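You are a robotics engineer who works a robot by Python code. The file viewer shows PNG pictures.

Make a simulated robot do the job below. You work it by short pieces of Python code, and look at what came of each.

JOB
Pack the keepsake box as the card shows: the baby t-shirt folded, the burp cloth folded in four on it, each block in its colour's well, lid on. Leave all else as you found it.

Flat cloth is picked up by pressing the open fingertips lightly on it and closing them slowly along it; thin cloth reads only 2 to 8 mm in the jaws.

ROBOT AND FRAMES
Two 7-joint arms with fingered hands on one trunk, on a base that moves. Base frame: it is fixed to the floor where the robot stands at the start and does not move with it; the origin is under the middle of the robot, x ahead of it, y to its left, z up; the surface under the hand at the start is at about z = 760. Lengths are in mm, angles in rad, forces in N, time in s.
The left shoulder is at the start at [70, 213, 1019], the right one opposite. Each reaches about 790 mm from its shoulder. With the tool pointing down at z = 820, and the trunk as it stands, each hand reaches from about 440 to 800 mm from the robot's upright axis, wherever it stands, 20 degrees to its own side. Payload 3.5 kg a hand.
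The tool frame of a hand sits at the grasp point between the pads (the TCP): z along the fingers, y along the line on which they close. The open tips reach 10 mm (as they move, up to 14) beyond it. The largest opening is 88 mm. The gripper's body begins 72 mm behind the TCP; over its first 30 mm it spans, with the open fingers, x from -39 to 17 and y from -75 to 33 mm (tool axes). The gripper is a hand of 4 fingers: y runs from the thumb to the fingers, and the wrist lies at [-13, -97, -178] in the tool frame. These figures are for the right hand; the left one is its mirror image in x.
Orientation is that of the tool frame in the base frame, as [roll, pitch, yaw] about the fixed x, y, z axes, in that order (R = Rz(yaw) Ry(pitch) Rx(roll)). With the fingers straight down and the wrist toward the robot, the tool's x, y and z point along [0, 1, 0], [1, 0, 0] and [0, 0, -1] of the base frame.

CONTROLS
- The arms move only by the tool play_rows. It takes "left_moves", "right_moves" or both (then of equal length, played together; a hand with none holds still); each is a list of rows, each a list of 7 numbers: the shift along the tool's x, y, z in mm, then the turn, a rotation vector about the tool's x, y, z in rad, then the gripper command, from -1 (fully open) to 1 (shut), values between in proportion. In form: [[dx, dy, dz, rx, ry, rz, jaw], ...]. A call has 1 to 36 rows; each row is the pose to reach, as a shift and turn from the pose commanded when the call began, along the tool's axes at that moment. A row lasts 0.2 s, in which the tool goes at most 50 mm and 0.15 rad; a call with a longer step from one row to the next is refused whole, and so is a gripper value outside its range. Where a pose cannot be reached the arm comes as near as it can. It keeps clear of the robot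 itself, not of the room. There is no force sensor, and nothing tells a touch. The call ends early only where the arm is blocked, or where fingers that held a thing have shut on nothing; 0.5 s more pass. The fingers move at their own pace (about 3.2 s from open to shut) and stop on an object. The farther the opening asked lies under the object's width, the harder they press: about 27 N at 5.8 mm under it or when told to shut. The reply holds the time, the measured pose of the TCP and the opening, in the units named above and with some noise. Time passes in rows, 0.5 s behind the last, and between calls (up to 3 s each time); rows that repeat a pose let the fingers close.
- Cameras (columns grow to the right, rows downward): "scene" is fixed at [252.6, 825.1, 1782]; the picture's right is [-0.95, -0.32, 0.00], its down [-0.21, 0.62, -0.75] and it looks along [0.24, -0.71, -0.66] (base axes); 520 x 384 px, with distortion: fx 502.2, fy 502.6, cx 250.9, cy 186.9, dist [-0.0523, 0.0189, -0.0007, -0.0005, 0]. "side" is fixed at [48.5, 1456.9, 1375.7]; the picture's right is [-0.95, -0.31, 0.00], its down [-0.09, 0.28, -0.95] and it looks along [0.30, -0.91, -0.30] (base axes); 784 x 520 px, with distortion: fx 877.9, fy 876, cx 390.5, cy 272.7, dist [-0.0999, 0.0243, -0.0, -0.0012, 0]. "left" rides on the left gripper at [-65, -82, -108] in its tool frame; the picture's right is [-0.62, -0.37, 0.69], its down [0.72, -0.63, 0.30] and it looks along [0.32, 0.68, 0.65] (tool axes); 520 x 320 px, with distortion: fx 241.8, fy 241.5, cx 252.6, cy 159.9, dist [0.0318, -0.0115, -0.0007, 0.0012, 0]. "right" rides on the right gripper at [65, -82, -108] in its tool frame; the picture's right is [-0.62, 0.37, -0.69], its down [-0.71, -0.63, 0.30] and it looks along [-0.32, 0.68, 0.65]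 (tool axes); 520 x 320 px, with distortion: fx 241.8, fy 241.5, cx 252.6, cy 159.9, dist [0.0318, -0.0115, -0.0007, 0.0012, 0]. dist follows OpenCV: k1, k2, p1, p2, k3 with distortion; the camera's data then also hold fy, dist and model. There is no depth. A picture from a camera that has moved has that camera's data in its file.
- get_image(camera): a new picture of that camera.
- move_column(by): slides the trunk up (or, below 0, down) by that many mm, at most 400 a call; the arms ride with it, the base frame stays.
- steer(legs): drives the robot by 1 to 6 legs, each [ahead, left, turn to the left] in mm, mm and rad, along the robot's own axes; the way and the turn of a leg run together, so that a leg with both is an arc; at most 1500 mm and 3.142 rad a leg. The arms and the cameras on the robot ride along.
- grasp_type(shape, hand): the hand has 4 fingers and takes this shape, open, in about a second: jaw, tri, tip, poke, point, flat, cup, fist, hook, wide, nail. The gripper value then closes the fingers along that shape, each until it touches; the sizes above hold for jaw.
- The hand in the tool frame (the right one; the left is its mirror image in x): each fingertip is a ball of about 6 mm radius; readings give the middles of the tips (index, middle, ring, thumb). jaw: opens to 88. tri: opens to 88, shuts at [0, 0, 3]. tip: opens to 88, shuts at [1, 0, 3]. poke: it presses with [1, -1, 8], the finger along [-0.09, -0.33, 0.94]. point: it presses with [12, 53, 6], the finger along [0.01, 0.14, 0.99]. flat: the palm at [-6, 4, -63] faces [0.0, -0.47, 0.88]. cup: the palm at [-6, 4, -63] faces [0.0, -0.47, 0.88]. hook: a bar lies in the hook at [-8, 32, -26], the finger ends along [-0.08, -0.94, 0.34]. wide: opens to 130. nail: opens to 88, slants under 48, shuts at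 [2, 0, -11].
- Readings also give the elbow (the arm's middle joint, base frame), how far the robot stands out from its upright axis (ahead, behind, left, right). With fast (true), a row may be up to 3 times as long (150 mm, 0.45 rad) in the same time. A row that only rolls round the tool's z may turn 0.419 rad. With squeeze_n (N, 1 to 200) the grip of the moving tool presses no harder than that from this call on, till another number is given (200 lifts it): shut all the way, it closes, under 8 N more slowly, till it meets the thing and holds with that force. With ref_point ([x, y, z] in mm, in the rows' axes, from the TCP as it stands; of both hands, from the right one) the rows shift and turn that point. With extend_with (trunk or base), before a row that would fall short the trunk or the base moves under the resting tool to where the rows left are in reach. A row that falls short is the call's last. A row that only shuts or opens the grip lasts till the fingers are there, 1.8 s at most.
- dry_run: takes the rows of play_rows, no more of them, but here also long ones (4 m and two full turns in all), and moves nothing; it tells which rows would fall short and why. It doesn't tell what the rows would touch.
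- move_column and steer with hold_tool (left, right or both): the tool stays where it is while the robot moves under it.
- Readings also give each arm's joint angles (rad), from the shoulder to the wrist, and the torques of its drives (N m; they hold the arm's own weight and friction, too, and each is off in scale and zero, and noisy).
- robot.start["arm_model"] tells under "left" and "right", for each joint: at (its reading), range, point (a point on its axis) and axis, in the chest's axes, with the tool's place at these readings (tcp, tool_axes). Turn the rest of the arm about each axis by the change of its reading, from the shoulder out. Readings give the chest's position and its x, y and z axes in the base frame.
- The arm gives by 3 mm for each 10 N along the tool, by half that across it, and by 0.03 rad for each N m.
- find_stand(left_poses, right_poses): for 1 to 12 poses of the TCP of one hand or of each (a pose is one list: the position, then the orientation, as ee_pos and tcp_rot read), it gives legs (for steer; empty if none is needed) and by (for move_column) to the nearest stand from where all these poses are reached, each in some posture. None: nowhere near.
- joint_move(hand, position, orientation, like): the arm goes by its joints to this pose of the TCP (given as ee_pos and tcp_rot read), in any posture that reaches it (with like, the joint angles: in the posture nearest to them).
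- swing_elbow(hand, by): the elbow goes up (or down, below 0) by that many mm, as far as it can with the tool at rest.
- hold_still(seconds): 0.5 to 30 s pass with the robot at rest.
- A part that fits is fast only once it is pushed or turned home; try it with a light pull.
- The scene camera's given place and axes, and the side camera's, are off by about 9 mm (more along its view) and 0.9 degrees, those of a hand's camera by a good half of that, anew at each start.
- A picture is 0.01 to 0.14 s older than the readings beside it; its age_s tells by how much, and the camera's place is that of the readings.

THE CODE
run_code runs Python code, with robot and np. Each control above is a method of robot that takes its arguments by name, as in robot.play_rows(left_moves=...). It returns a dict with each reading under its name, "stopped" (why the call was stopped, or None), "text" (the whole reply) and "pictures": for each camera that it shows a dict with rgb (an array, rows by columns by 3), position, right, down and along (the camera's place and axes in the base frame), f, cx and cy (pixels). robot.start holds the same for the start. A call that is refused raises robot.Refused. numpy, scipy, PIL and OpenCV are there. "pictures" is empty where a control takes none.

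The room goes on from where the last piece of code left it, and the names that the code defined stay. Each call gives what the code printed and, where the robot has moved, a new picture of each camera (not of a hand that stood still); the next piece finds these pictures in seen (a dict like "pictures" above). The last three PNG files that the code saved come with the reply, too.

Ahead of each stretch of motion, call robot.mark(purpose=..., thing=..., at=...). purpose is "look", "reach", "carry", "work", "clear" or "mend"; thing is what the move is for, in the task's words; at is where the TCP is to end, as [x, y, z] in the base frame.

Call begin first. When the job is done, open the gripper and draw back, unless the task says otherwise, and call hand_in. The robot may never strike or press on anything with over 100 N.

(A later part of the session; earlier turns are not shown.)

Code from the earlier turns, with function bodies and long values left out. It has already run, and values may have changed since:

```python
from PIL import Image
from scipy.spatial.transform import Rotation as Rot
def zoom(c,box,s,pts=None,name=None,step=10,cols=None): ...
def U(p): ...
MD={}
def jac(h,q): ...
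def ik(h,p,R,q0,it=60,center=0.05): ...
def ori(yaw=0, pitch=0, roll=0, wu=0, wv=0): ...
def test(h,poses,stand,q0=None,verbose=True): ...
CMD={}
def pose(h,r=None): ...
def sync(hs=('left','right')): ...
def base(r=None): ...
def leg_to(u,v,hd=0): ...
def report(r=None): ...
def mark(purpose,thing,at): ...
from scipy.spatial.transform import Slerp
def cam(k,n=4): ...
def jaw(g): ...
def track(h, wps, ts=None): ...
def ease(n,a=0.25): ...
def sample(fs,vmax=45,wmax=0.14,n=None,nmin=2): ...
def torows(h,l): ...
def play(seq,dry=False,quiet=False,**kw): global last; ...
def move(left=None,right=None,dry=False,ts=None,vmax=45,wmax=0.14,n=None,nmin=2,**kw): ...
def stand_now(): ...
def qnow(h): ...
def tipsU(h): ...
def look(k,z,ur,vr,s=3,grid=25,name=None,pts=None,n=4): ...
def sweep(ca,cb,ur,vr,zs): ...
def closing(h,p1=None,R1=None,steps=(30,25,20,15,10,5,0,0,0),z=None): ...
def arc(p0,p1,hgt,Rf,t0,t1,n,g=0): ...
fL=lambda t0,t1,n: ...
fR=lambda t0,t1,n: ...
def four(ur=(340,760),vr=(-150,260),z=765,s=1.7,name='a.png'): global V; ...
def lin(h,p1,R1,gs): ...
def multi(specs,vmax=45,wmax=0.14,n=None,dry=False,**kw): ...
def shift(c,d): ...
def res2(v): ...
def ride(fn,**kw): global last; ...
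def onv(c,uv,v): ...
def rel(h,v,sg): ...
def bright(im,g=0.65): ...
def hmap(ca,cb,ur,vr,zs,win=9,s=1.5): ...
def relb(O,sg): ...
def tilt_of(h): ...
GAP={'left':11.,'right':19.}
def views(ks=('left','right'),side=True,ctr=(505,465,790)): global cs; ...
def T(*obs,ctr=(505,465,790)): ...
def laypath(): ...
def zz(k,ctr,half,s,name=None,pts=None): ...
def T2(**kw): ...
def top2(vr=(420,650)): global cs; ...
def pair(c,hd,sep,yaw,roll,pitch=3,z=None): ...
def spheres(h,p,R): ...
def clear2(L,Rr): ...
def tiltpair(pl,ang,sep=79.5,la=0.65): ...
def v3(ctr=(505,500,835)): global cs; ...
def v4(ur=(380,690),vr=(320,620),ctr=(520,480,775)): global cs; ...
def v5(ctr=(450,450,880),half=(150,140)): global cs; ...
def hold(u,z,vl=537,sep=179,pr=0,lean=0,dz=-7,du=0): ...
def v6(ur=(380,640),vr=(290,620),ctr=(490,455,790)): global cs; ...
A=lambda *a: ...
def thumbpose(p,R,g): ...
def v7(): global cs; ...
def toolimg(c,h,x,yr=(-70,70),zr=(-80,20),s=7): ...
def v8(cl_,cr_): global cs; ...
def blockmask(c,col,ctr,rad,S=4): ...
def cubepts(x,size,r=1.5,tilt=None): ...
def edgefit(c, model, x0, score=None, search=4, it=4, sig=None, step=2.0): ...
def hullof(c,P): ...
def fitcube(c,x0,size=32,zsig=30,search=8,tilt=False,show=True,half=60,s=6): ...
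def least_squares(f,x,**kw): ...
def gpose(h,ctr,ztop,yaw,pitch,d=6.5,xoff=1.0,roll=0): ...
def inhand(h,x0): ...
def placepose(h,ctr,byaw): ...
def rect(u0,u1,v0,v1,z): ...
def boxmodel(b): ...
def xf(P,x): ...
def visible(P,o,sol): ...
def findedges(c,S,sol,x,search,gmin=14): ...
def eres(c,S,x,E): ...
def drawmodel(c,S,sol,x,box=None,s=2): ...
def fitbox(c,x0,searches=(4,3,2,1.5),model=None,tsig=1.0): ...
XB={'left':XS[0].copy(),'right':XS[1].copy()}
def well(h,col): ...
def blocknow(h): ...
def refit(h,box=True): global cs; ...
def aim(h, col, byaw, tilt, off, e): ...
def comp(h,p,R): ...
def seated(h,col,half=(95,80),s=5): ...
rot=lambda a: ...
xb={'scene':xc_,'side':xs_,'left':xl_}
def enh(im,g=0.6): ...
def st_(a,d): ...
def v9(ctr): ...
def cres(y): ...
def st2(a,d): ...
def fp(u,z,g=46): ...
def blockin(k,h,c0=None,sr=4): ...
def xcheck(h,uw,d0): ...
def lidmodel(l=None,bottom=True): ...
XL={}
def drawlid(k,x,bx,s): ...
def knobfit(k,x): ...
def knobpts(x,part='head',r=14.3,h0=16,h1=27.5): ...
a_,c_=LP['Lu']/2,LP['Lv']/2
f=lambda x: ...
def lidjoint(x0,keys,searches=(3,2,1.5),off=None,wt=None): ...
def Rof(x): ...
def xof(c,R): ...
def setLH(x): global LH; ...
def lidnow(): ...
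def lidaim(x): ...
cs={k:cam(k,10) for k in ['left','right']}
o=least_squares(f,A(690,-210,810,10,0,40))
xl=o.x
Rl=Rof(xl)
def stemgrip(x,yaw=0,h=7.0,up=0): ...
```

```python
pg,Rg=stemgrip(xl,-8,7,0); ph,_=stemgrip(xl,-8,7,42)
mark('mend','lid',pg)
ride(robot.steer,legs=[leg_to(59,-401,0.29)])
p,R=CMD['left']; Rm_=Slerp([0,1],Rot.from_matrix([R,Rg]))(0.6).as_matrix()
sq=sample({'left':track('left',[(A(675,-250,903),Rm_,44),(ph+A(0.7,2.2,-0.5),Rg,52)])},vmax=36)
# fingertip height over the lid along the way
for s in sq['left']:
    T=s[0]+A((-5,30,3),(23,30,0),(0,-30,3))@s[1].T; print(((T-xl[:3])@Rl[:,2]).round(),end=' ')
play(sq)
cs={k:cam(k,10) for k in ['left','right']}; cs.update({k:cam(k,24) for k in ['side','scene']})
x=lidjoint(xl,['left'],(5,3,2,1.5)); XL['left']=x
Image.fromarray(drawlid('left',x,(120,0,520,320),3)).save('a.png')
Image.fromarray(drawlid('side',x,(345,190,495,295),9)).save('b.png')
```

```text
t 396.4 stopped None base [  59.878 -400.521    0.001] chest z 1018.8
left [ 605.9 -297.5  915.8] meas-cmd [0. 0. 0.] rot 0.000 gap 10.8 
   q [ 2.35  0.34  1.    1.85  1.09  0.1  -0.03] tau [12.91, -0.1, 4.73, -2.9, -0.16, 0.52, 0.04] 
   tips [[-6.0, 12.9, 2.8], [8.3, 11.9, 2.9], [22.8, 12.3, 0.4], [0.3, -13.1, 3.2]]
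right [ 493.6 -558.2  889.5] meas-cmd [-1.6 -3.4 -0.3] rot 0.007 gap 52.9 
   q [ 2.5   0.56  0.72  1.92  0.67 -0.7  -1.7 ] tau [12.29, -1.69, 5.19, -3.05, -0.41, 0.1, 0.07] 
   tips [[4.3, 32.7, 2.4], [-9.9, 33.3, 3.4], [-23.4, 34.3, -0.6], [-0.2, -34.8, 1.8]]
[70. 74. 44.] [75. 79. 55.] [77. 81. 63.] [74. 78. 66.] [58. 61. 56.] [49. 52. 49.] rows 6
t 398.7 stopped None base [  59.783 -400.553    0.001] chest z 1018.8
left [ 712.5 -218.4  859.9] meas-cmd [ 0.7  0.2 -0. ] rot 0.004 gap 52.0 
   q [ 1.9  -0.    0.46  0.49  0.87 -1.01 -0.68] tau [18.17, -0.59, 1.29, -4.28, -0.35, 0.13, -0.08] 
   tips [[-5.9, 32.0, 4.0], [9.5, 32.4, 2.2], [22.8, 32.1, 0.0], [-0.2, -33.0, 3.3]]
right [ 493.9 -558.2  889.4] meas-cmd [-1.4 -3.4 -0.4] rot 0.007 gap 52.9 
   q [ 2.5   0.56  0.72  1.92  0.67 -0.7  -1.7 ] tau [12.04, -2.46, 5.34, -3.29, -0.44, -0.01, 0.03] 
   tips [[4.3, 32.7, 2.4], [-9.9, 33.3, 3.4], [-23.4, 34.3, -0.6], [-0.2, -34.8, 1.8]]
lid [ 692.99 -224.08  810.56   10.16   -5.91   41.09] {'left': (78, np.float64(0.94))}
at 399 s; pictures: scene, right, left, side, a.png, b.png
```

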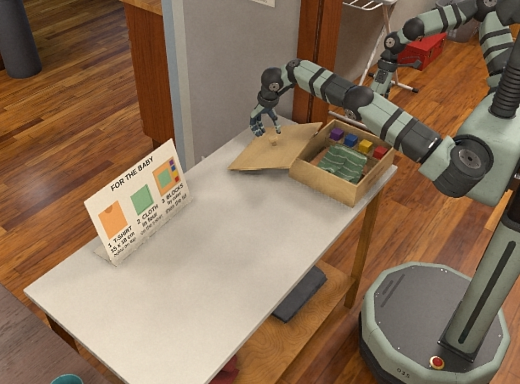

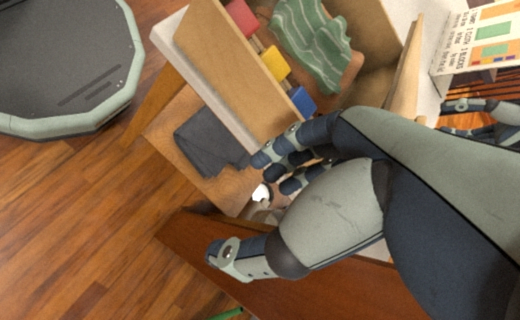

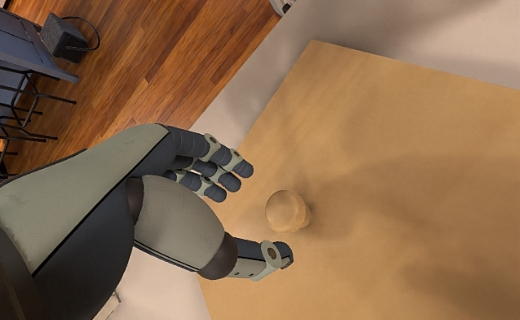

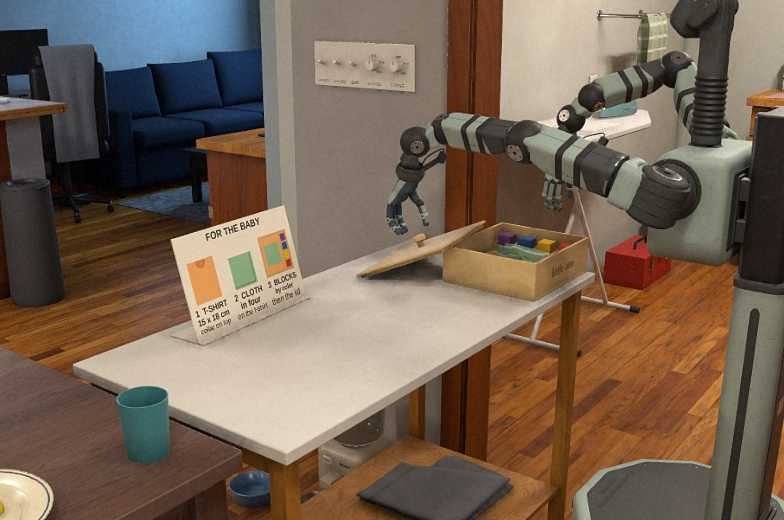

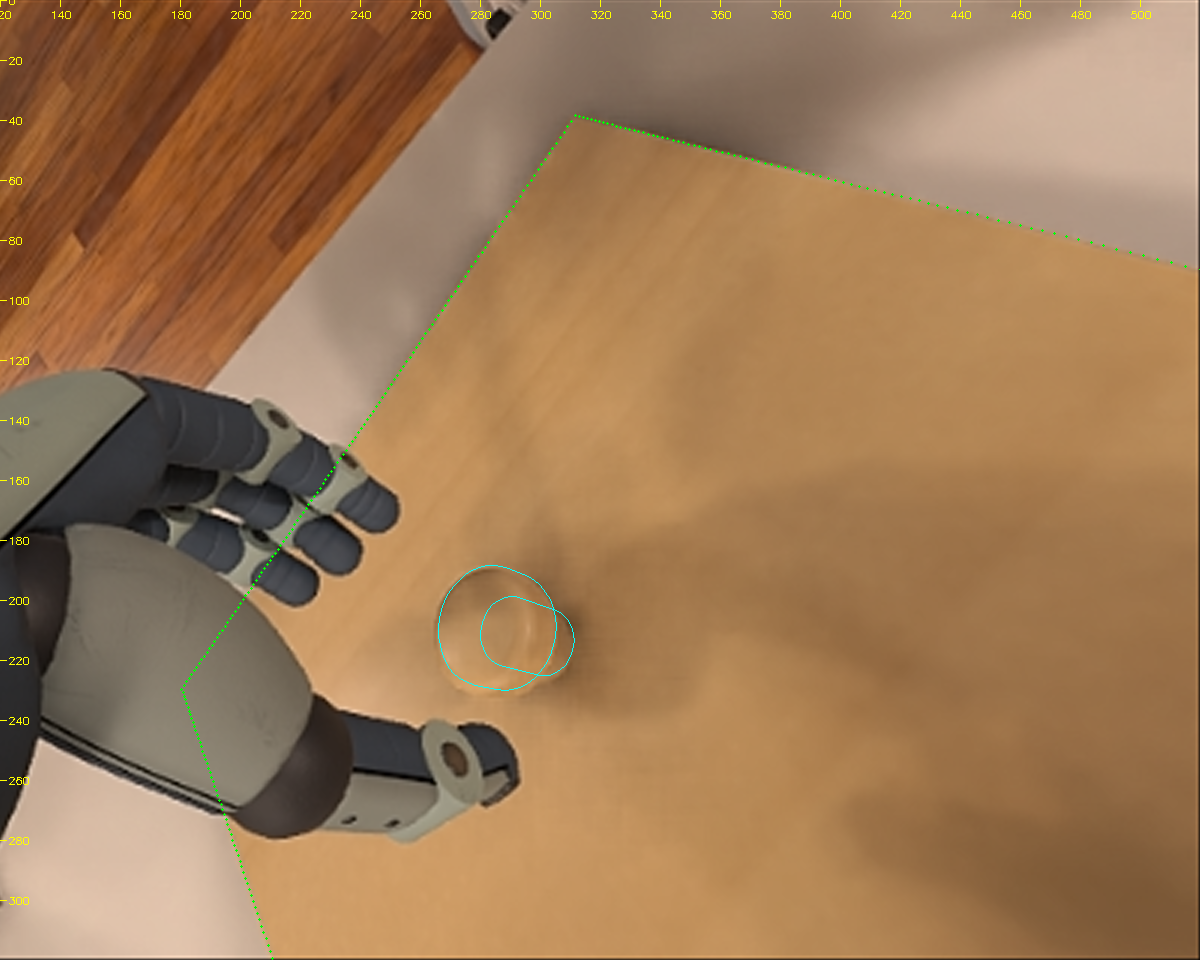

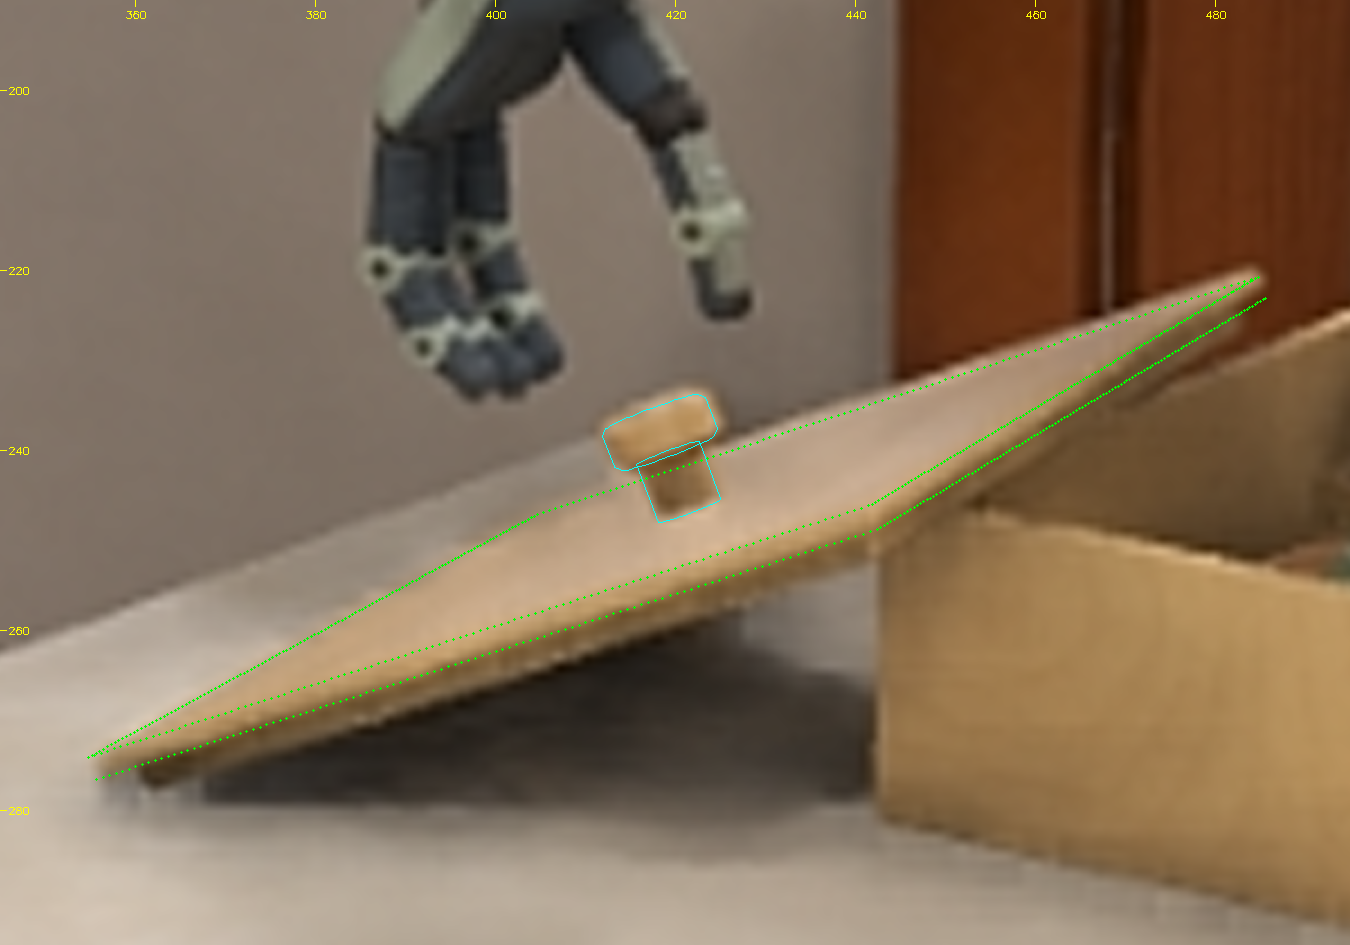

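```python
xl=A(692.4,-223.7,810.9,10.2,-6.3,41.1); Rl=Rof(xl)
pg,Rg=stemgrip(xl,-8,7,0); dm=A(0.3,-0.6,0.2)
move(left=[(pg-dm+Rl[:,2]*16,Rg,50),(pg-dm,Rg,46)],vmax=18)
cs={k:cam(k,10) for k in ['left','right']}; cs.update({k:cam(k,24) for k in ['side','scene']})
x=lidjoint(xl,['left'],(3,2,1.5)); XL['left']=x
print(((tipsU('left')-x[:3])@Rof(x)).round(1))
Image.fromarray(drawlid('left',x,(170,130,330,280),6)).save('a.png')
Image.fromarray(zoom(cs['side'],(390,215,445,260),20,step=10)).save('b.png')
```

```text
rows 3
t 399.8 stopped None base [  59.878 -400.521    0.001] chest z 1018.9
left [ 696.7 -224.3  820.7] meas-cmd [0.9 0.  0.7] rot 0.003 gap 43.2 
   q [ 1.91  0.11  0.71  0.73  0.96 -0.7  -0.72] tau [16.76, -0.58, 2.27, -3.0, -0.17, -0.1, -0.07] 
   tips [[-5.1, 27.9, 4.0], [8.4, 28.7, 2.5], [23.1, 30.2, -0.4], [-0.4, -26.2, 1.9]]
right [ 493.9 -558.2  889.5] meas-cmd [-1.3 -3.4 -0.3] rot 0.007 gap 52.9 
   q [ 2.5   0.56  0.72  1.92  0.67 -0.7  -1.7 ] tau [11.57, -2.23, 5.1, -3.33, -0.47, 0.0, 0.04] 
   tips [[4.3, 32.7, 2.4], [-9.9, 33.3, 3.4], [-23.4, 34.3, -0.6], [-0.2, -34.8, 1.8]]
lid [ 692.97 -222.59  811.02   10.03   -6.81   41.74] {'left': (53, np.float64(0.94))}
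[[ 26.1 -11.1   6.5]
 [ 28.7   2.2   8.1]
 [ 32.2  16.5  11.1]
 [-26.9   0.9   8.1]]
at 400 s; pictures: scene, left, side, a.png, b.png
```

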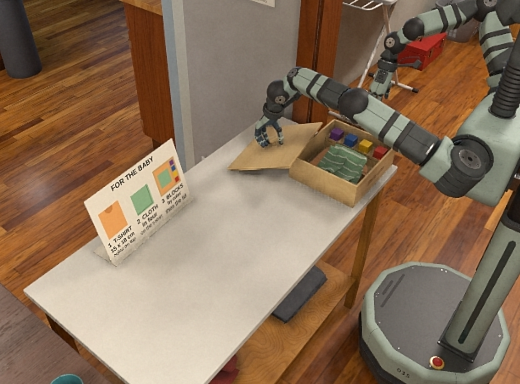

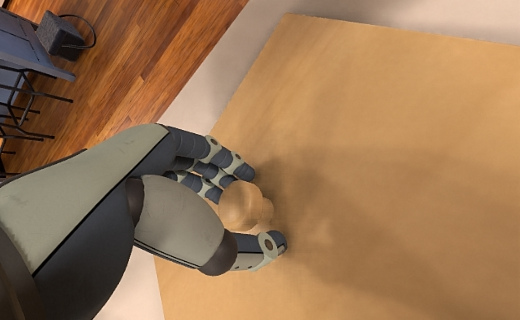

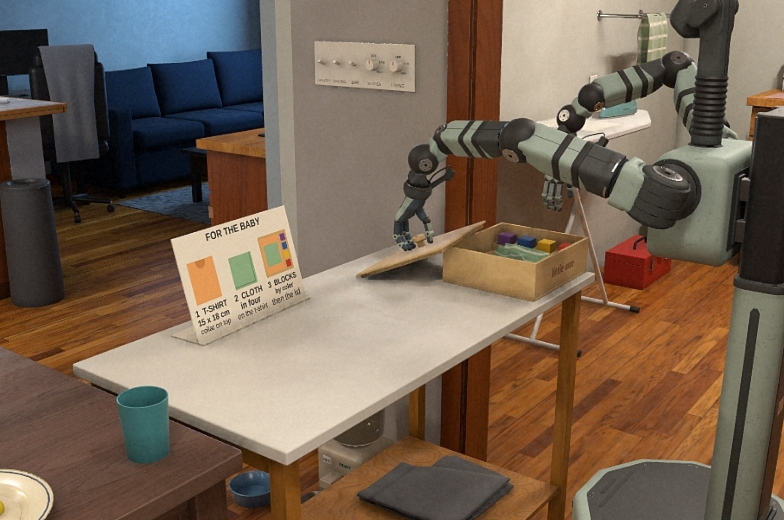

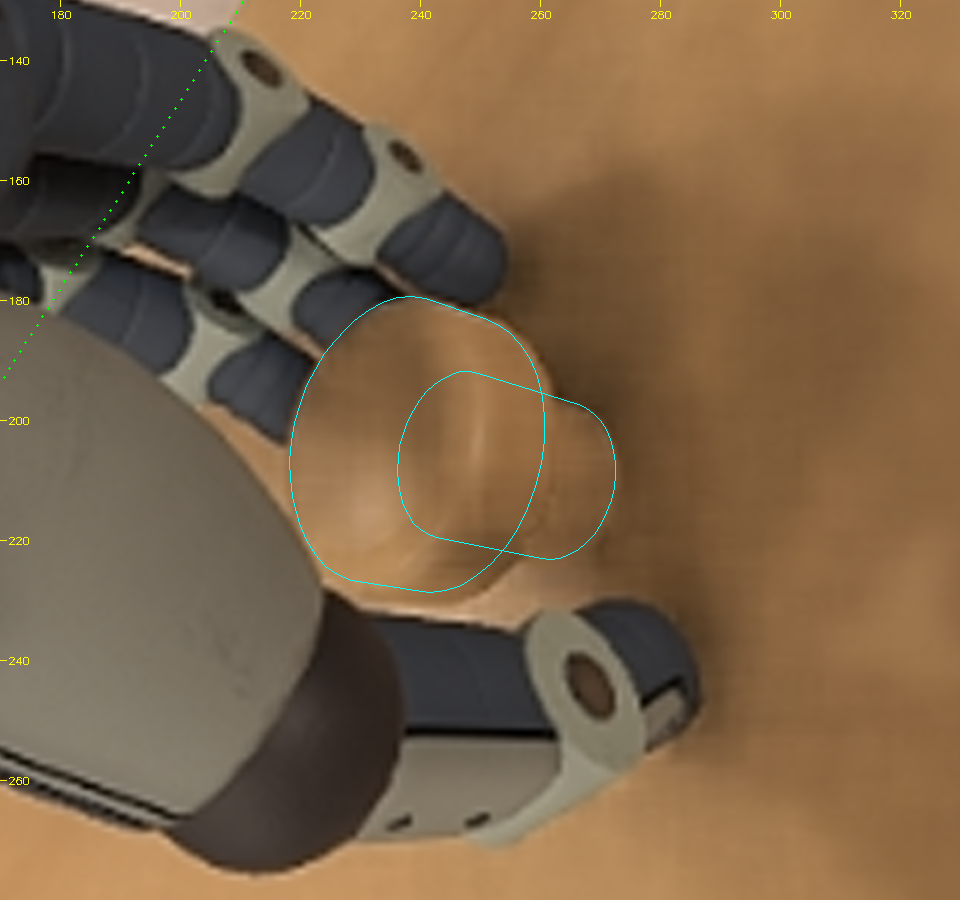

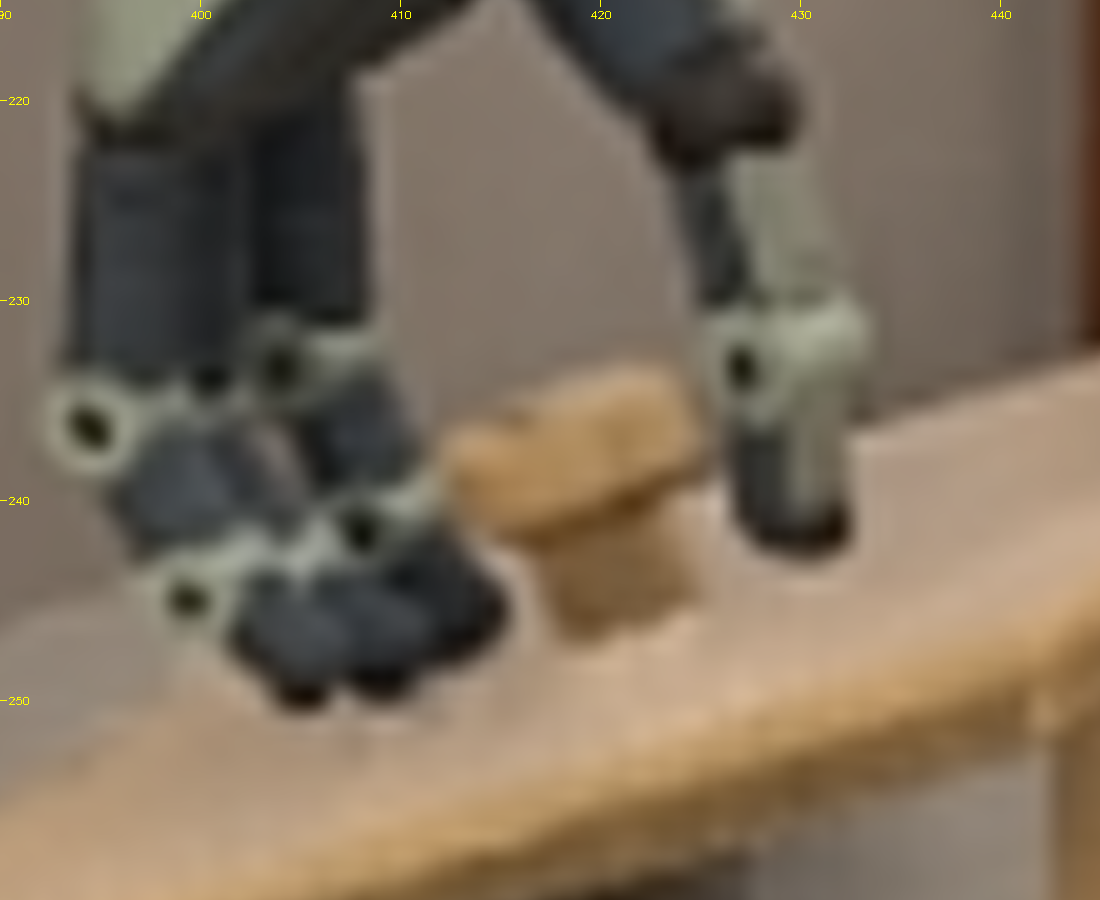

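```python
p,R=CMD['left']
play({'left':[(p,R,34),(p,R,24),(p,R,16),(p,R,12.5)]},squeeze_n=15)
cs={k:cam(k,10) for k in ['left','right']}; cs.update({k:cam(k,24) for k in ['side','scene']})
x=lidjoint(XL['left'],['left'],(5,3,2,1.5)); XL['left']=x
print(((tipsU('left')-x[:3])@Rof(x)).round(1))
Image.fromarray(drawlid('left',x,(170,130,330,280),6)).save('a.png')
Image.fromarray(zoom(cs['side'],(390,215,445,260),20,step=10)).save('b.png')
Image.fromarray(drawlid('left',x,(120,0,520,320),3)).save('c.png')
```

```text
rows 4
t 401.5 stopped None base [  59.783 -400.553    0.001] chest z 1018.8
left [ 696.7 -224.2  821. ] meas-cmd [0.8 0.1 1. ] rot 0.009 gap 19.1 
   q [ 1.91  0.12  0.71  0.74  0.96 -0.69 -0.71] tau [16.39, -0.84, 2.63, -2.96, -0.45, 0.11, -0.08] 
   tips [[-4.2, 14.3, 3.1], [9.6, 13.5, 2.3], [23.0, 11.5, -0.5], [-1.1, -11.0, 0.7]]
right [ 493.7 -558.1  889.5] meas-cmd [-1.5 -3.2 -0.3] rot 0.007 gap 52.9 
   q [ 2.5   0.56  0.72  1.92  0.67 -0.7  -1.7 ] tau [11.96, -2.23, 5.21, -3.18, -0.44, -0.02, 0.06] 
   tips [[4.3, 32.7, 2.4], [-9.9, 33.3, 3.4], [-23.4, 34.3, -0.6], [-0.2, -34.8, 1.8]]
lid [ 696.19 -222.57  810.66    9.75   -6.61   41.42] {'left': (65, np.float64(0.89))}
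[[  9.7  -7.7   6.6]
 [ 10.7   6.1   7.4]
 [ 10.4  19.7  10.3]
 [-15.   -1.3   8.7]]
at 402 s; pictures: scene, left, side, a.png, b.png, c.png
```

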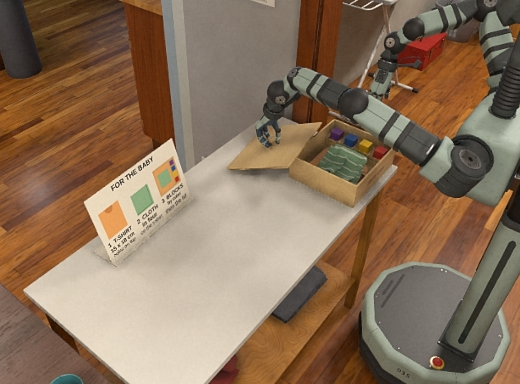

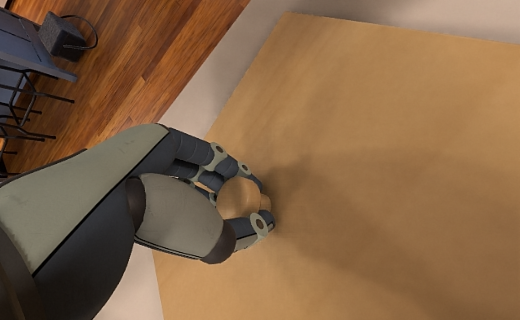

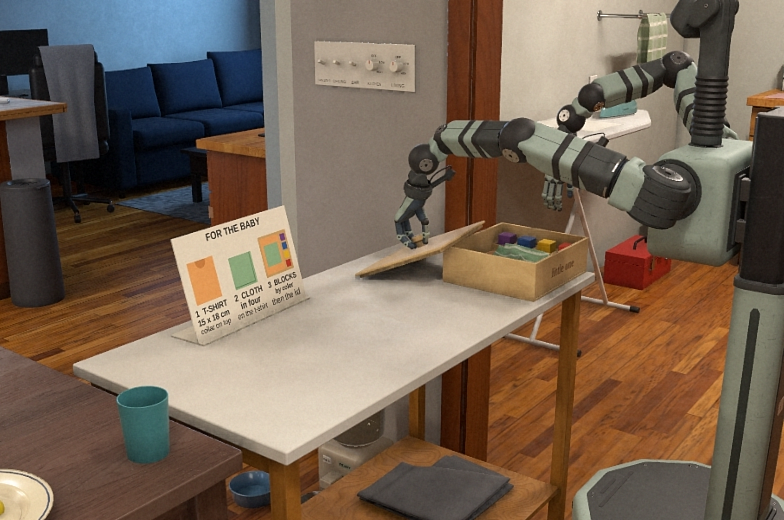

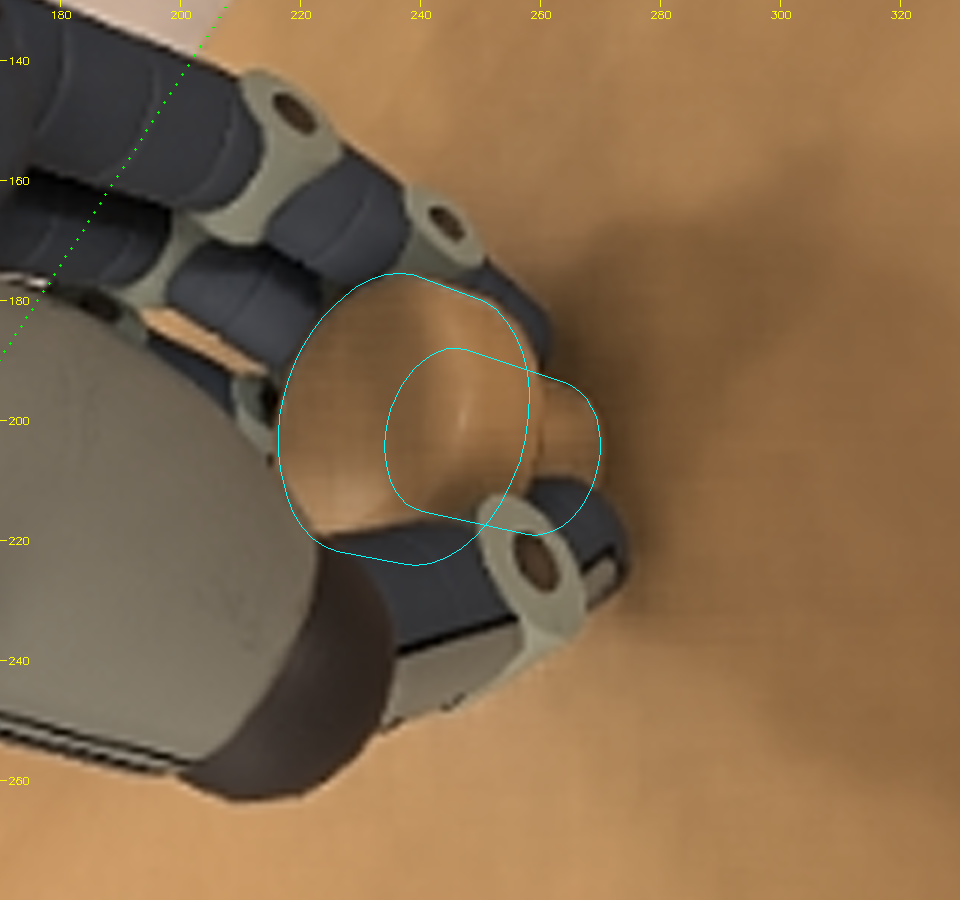

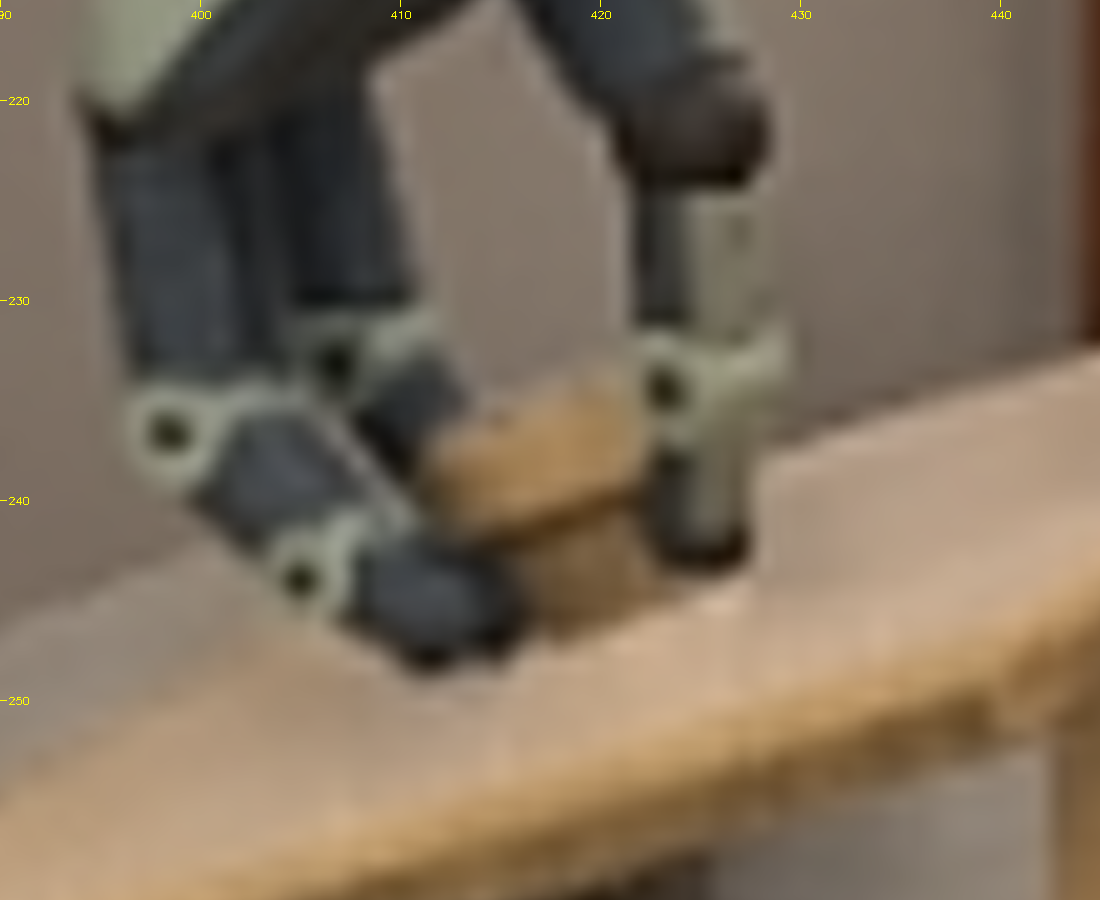

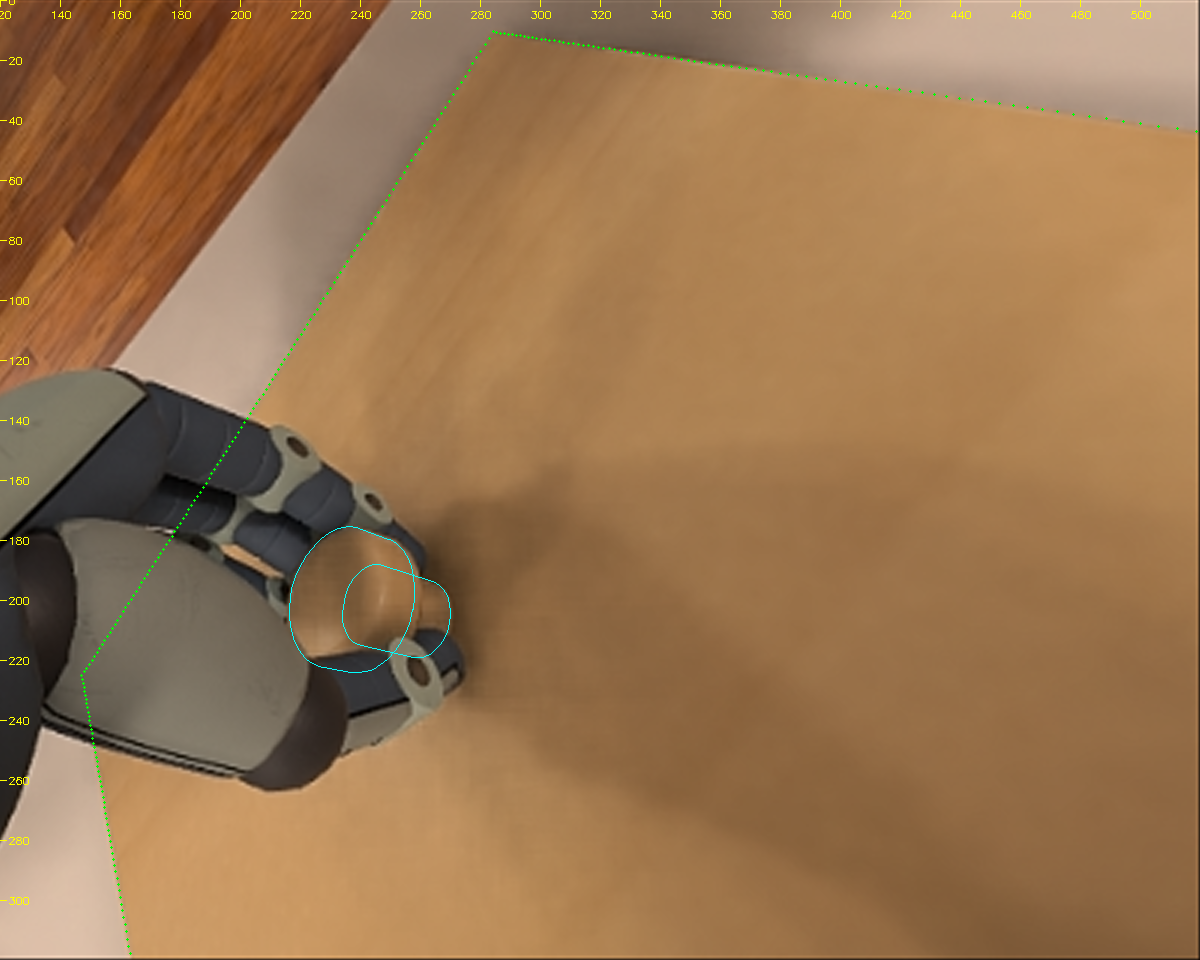

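```python
setLH(XL['left']); print(LH[0])
XS=[A(694,-224,826,8.5,-5,33),A(686,-230,851,5,-1.5,14),A(670,-240,870,1.5,0,0)]
w=[lidaim(x_) for x_ in XS]
test('left',w,stand_now(),qnow('left'))
sq=sample({'left':track('left',w)},vmax=16,wmax=0.075)
for s in sq['left']:
    x_=xof(s[0]+s[1]@LH[0],s[1]@LH[1]); print(x_.round(1),xf(A((-a_+7,c_-7,-12),(-a_+7,-c_+7,-12),(a_-7,0,-12)),x_)[:,[0,2]].round().tolist())
mark('carry','lid',A(488,-307,856))
play(sq)
cs={k:cam(k,10) for k in ['left','right']}; cs.update({k:cam(k,24) for k in ['side','scene']})
x=lidjoint(lidnow(),['left'],(6,4,3,2,1.5)); XL['left']=x; print(lidnow().round(2))
print(((tipsU('left')-x[:3])@Rof(x)).round(1))
Image.fromarray(drawlid('left',x,(120,0,520,320),3)).save('a.png')
Image.fromarray(drawlid('side',x,(355,180,525,275),8)).save('b.png')
Image.fromarray(drawlid('scene',x,(225,90,365,180),9)).save('c.png')
```

```text
[2.108 3.637 9.598]
left [ 693. -226.  835.] err 0.0 0.000 q [ 2.01  0.16  0.65  0.94  0.81 -0.61 -0.57] marg 0.56 j2 elbow [ 399. -156. 1124.]
left [ 683. -232.  860.] err 0.0 0.000 q [ 2.17  0.31  0.71  1.32  0.74 -0.29 -0.5 ] marg 0.71 j2 elbow [ 374. -116. 1162.]
left [ 665. -242.  879.] err 0.0 0.000 q [ 2.26  0.4   0.74  1.57  0.7  -0.07 -0.48] marg 0.70 j1 elbow [ 352.  -90. 1182.]
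[ 694.7 -223.   814.4    9.4   -6.3   39.9] [[571.0, 846.0], [612.0, 846.0], [789.0, 761.0]]
[ 693.3 -224.   823.9    8.6   -5.3   34.6] [[570.0, 850.0], [607.0, 850.0], [790.0, 775.0]]
[ 691.1 -225.5  833.5    7.4   -3.9   28. ] [[568.0, 852.0], [600.0, 853.0], [791.0, 792.0]]
[ 688.6 -227.6  841.8    6.2   -2.7   21.3] [[567.0, 853.0], [594.0, 854.0], [792.0, 807.0]]
[ 685.  -230.2  850.2    5.    -1.6   14.7] [[565.0, 854.0], [587.0, 855.0], [790.0, 822.0]]
[ 678.9 -234.1  858.9    3.4   -0.8    8.3] [[562.0, 856.0], [577.0, 856.0], [786.0, 838.0]]
[ 672.4 -238.1  865.8    2.1   -0.3    3.2] [[559.0, 857.0], [568.0, 858.0], [781.0, 850.0]]
[ 669.1 -240.1  868.9    1.5   -0.1    0.9] [[557.0, 858.0], [564.0, 858.0], [778.0, 856.0]]
rows 8
t 404.2 stopped None base [  59.783 -400.553    0.001] chest z 1018.3
left [ 665.9 -241.6  878.6] meas-cmd [0.7 0.2 0.1] rot 0.002 gap 18.2 
   q [ 2.18  0.5   0.95  1.59  0.88  0.01 -0.57] tau [15.22, -2.34, 5.93, -3.55, -0.86, 0.48, 0.03] 
   tips [[-5.3, 14.9, 3.0], [8.5, 13.7, 2.9], [23.0, 11.5, -0.5], [-0.9, -10.2, 1.3]]
right [ 494.3 -557.7  889.3] meas-cmd [-0.9 -2.8 -0.5] rot 0.007 gap 52.9 
   q [ 2.5   0.56  0.72  1.92  0.67 -0.7  -1.7 ] tau [12.31, -2.16, 4.97, -3.26, -0.44, -0.05, 0.02] 
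   tips [[4.3, 32.7, 2.4], [-9.9, 33.3, 3.4], [-23.4, 34.3, -0.6], [-0.2, -34.8, 1.8]]
lid [ 669.45 -239.56  869.13    1.48   -0.91    5.22] {'left': (91, np.float64(0.96))}
[ 669.8  -239.87  869.01    1.53   -0.      1.05]
[[ 10.2  -9.2   7. ]
 [ 10.8   4.6   7.2]
 [ 10.3  19.3  10.8]
 [-14.2  -1.6   7.4]]
at 404 s; pictures: scene, left, side, a.png, b.png, c.png
```

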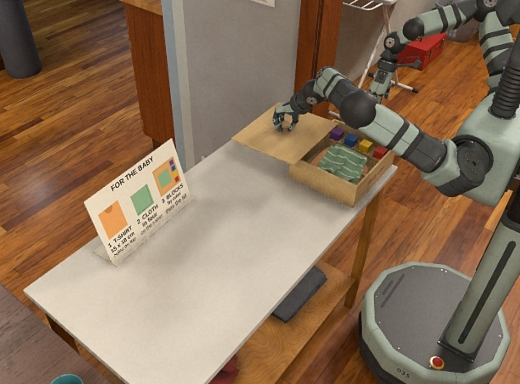

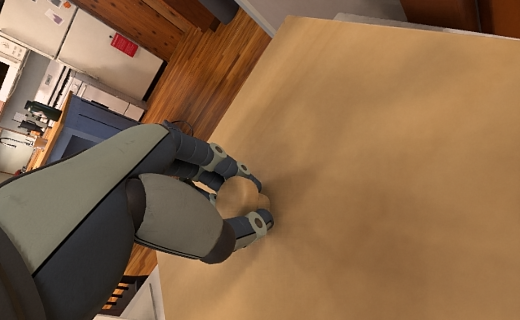

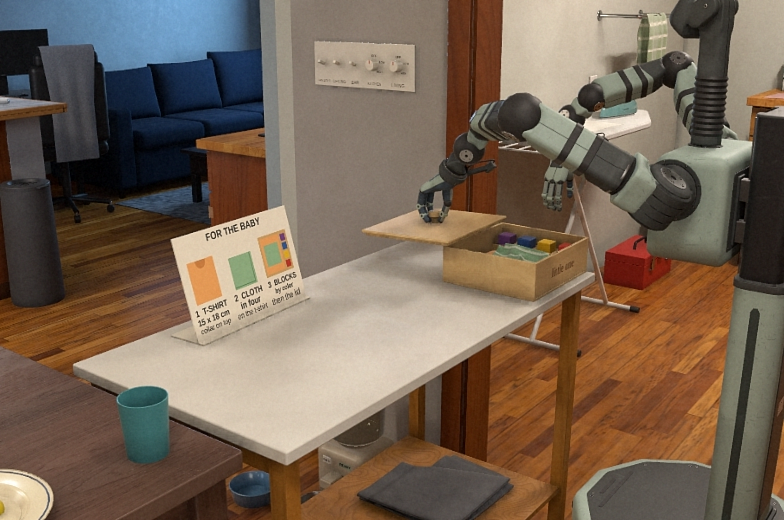

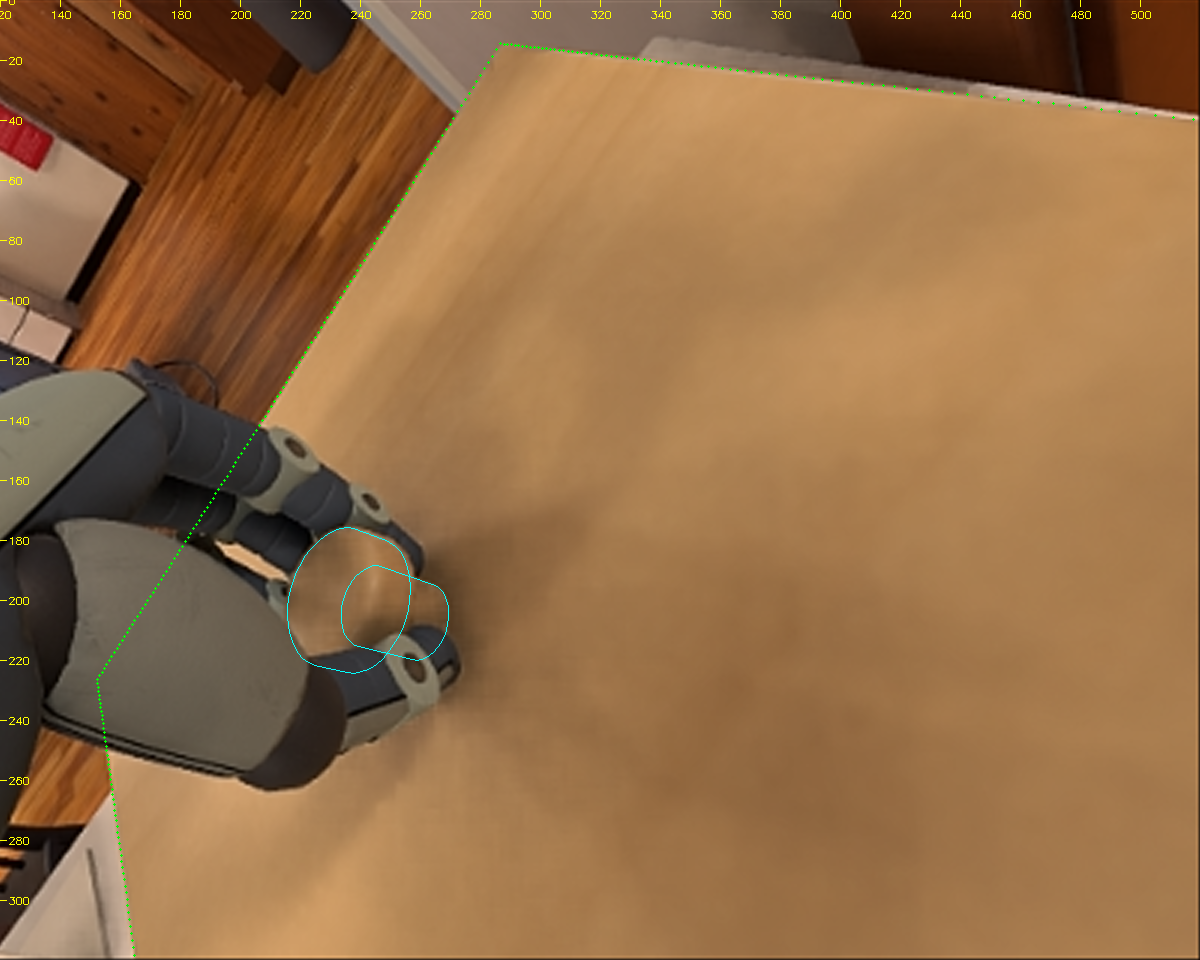

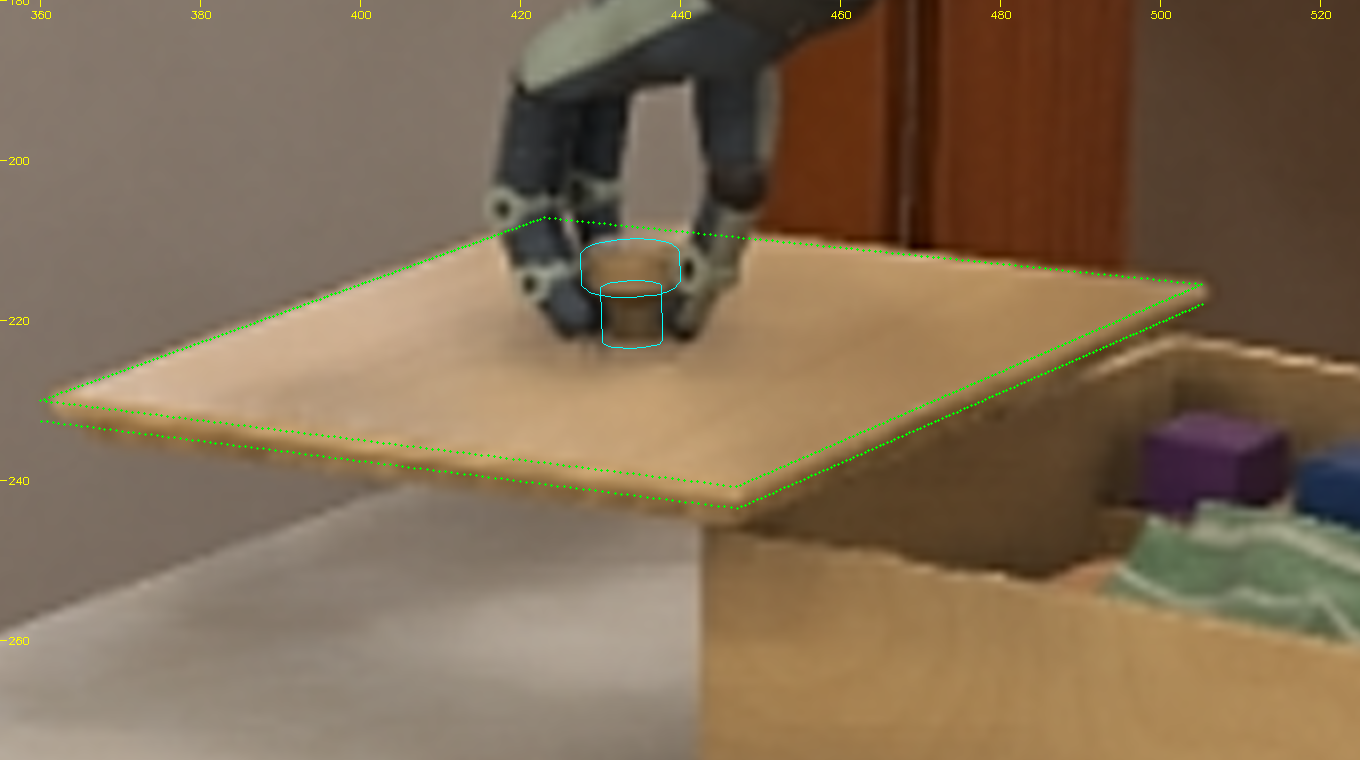

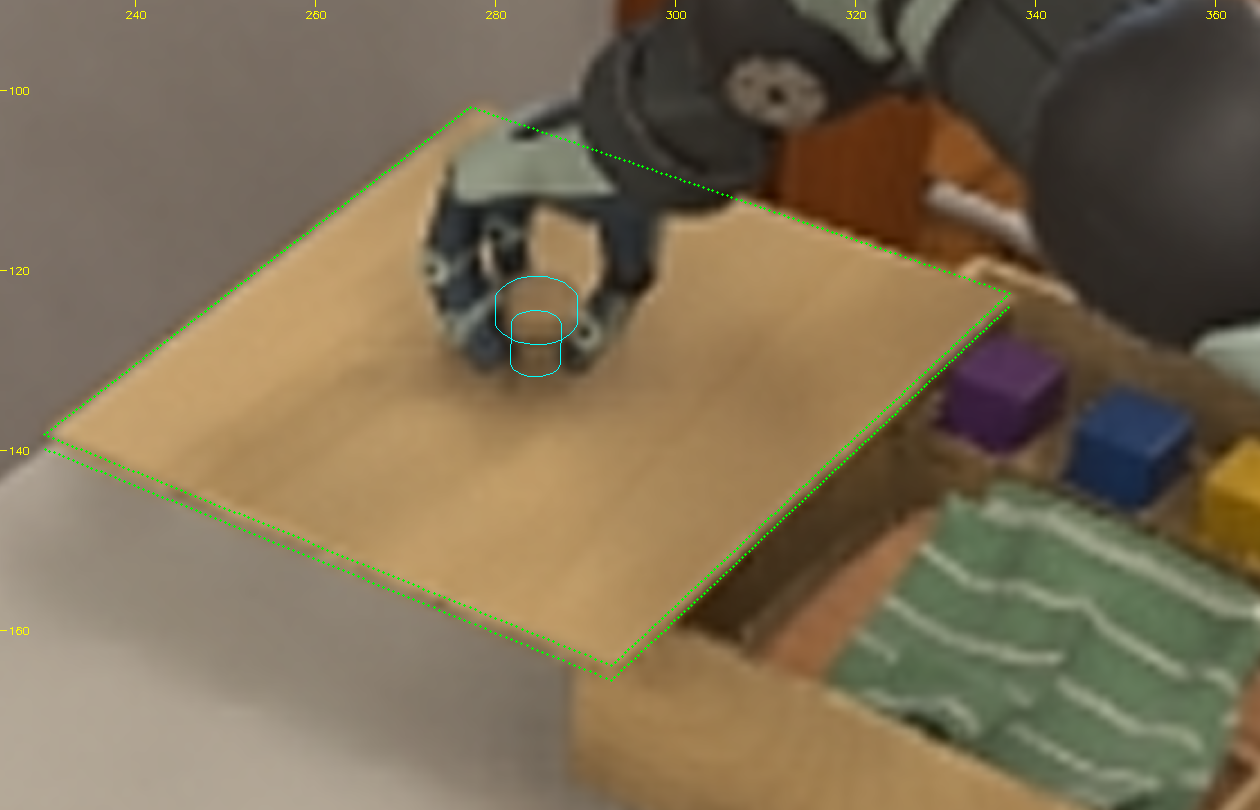

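```python
setLH(XL['left'])
XS=[A(630,-255,872,0.5,0,0.5),A(530,-294,871,0,0,0),A(488,-306,866,0,0,0)]
w=[lidaim(x_) for x_ in XS]
test('left',w,stand_now(),qnow('left'))
sq=sample({'left':track('left',w)},vmax=26,wmax=0.05)
print(clear2(sq['left'],[CMD['right']]*len(sq['left'])))
play(sq)
cs={k:cam(k,10) for k in ['left','right']}; cs.update({k:cam(k,24) for k in ['side','scene']})
x=lidjoint(lidnow(),['left'],(4,3,2,1.5)); XL['left']=x; print(lidnow().round(2))
print(((tipsU('left')-x[:3])@Rof(x)).round(1))
Image.fromarray(zoom(cs['right'],(130,0,430,170),4.5,step=20)).save('a.png')
Image.fromarray(drawlid('side',x,(430,195,600,305),8)).save('b.png')
Image.fromarray(drawlid('scene',x,(275,100,410,215),9)).save('c.png')
```

```text
left [ 625. -257.  881.] err 0.0 0.000 q [ 2.26  0.5   0.9   1.79  0.85  0.11 -0.44] marg 0.61 j5 elbow [ 343.  -64. 1177.]
left [ 525. -296.  880.] err 0.0 0.000 q [ 2.42  0.45  0.94  2.2   0.95  0.21 -0.04] marg 0.31 j4 elbow [ 319.  -80. 1214.]
left [ 483. -308.  875.] err 0.0 0.000 q [2.46 0.39 0.98 2.36 1.   0.24 0.16] marg 0.16 j4 elbow [ 313.  -97. 1229.]
[172, 163, 150, 140, 133, 130, 130, 134, 139, 141]
rows 10
t 406.6 stopped None base [  59.878 -400.521    0.001] chest z 1018.6
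left [ 483.5 -307.8  875.5] meas-cmd [0.3 0.5 0.3] rot 0.004 gap 17.5 
   q [2.4  0.44 1.09 2.39 1.11 0.24 0.17] tau [10.46, -1.34, 4.44, -3.07, 0.02, 0.71, 0.06] 
   tips [[-5.5, 15.1, 2.7], [9.6, 14.3, 2.4], [23.0, 11.5, -0.5], [-0.9, -10.2, 1.3]]
right [ 494.1 -558.   889.4] meas-cmd [-1.2 -3.1 -0.4] rot 0.007 gap 52.9 
   q [ 2.5   0.56  0.72  1.91  0.67 -0.7  -1.7 ] tau [11.99, -2.03, 4.95, -3.03, -0.41, -0.02, 0.02] 
   tips [[4.3, 32.7, 2.4], [-9.9, 33.3, 3.4], [-23.4, 34.3, -0.6], [-0.2, -34.8, 1.8]]
lid [ 486.94 -306.11  866.35    1.12   -0.61    0.56] {'left': (90, np.float64(0.99))}
[ 487.57 -305.75  866.24   -0.16   -0.15    0.02]
[[ 10.7  -9.3   7.2]
 [ 12.2   5.7   7.8]
 [ 11.3  19.3  10.8]
 [-13.6  -0.9   7.2]]
at 407 s; pictures: scene, left, side, a.png, b.png, c.png
```

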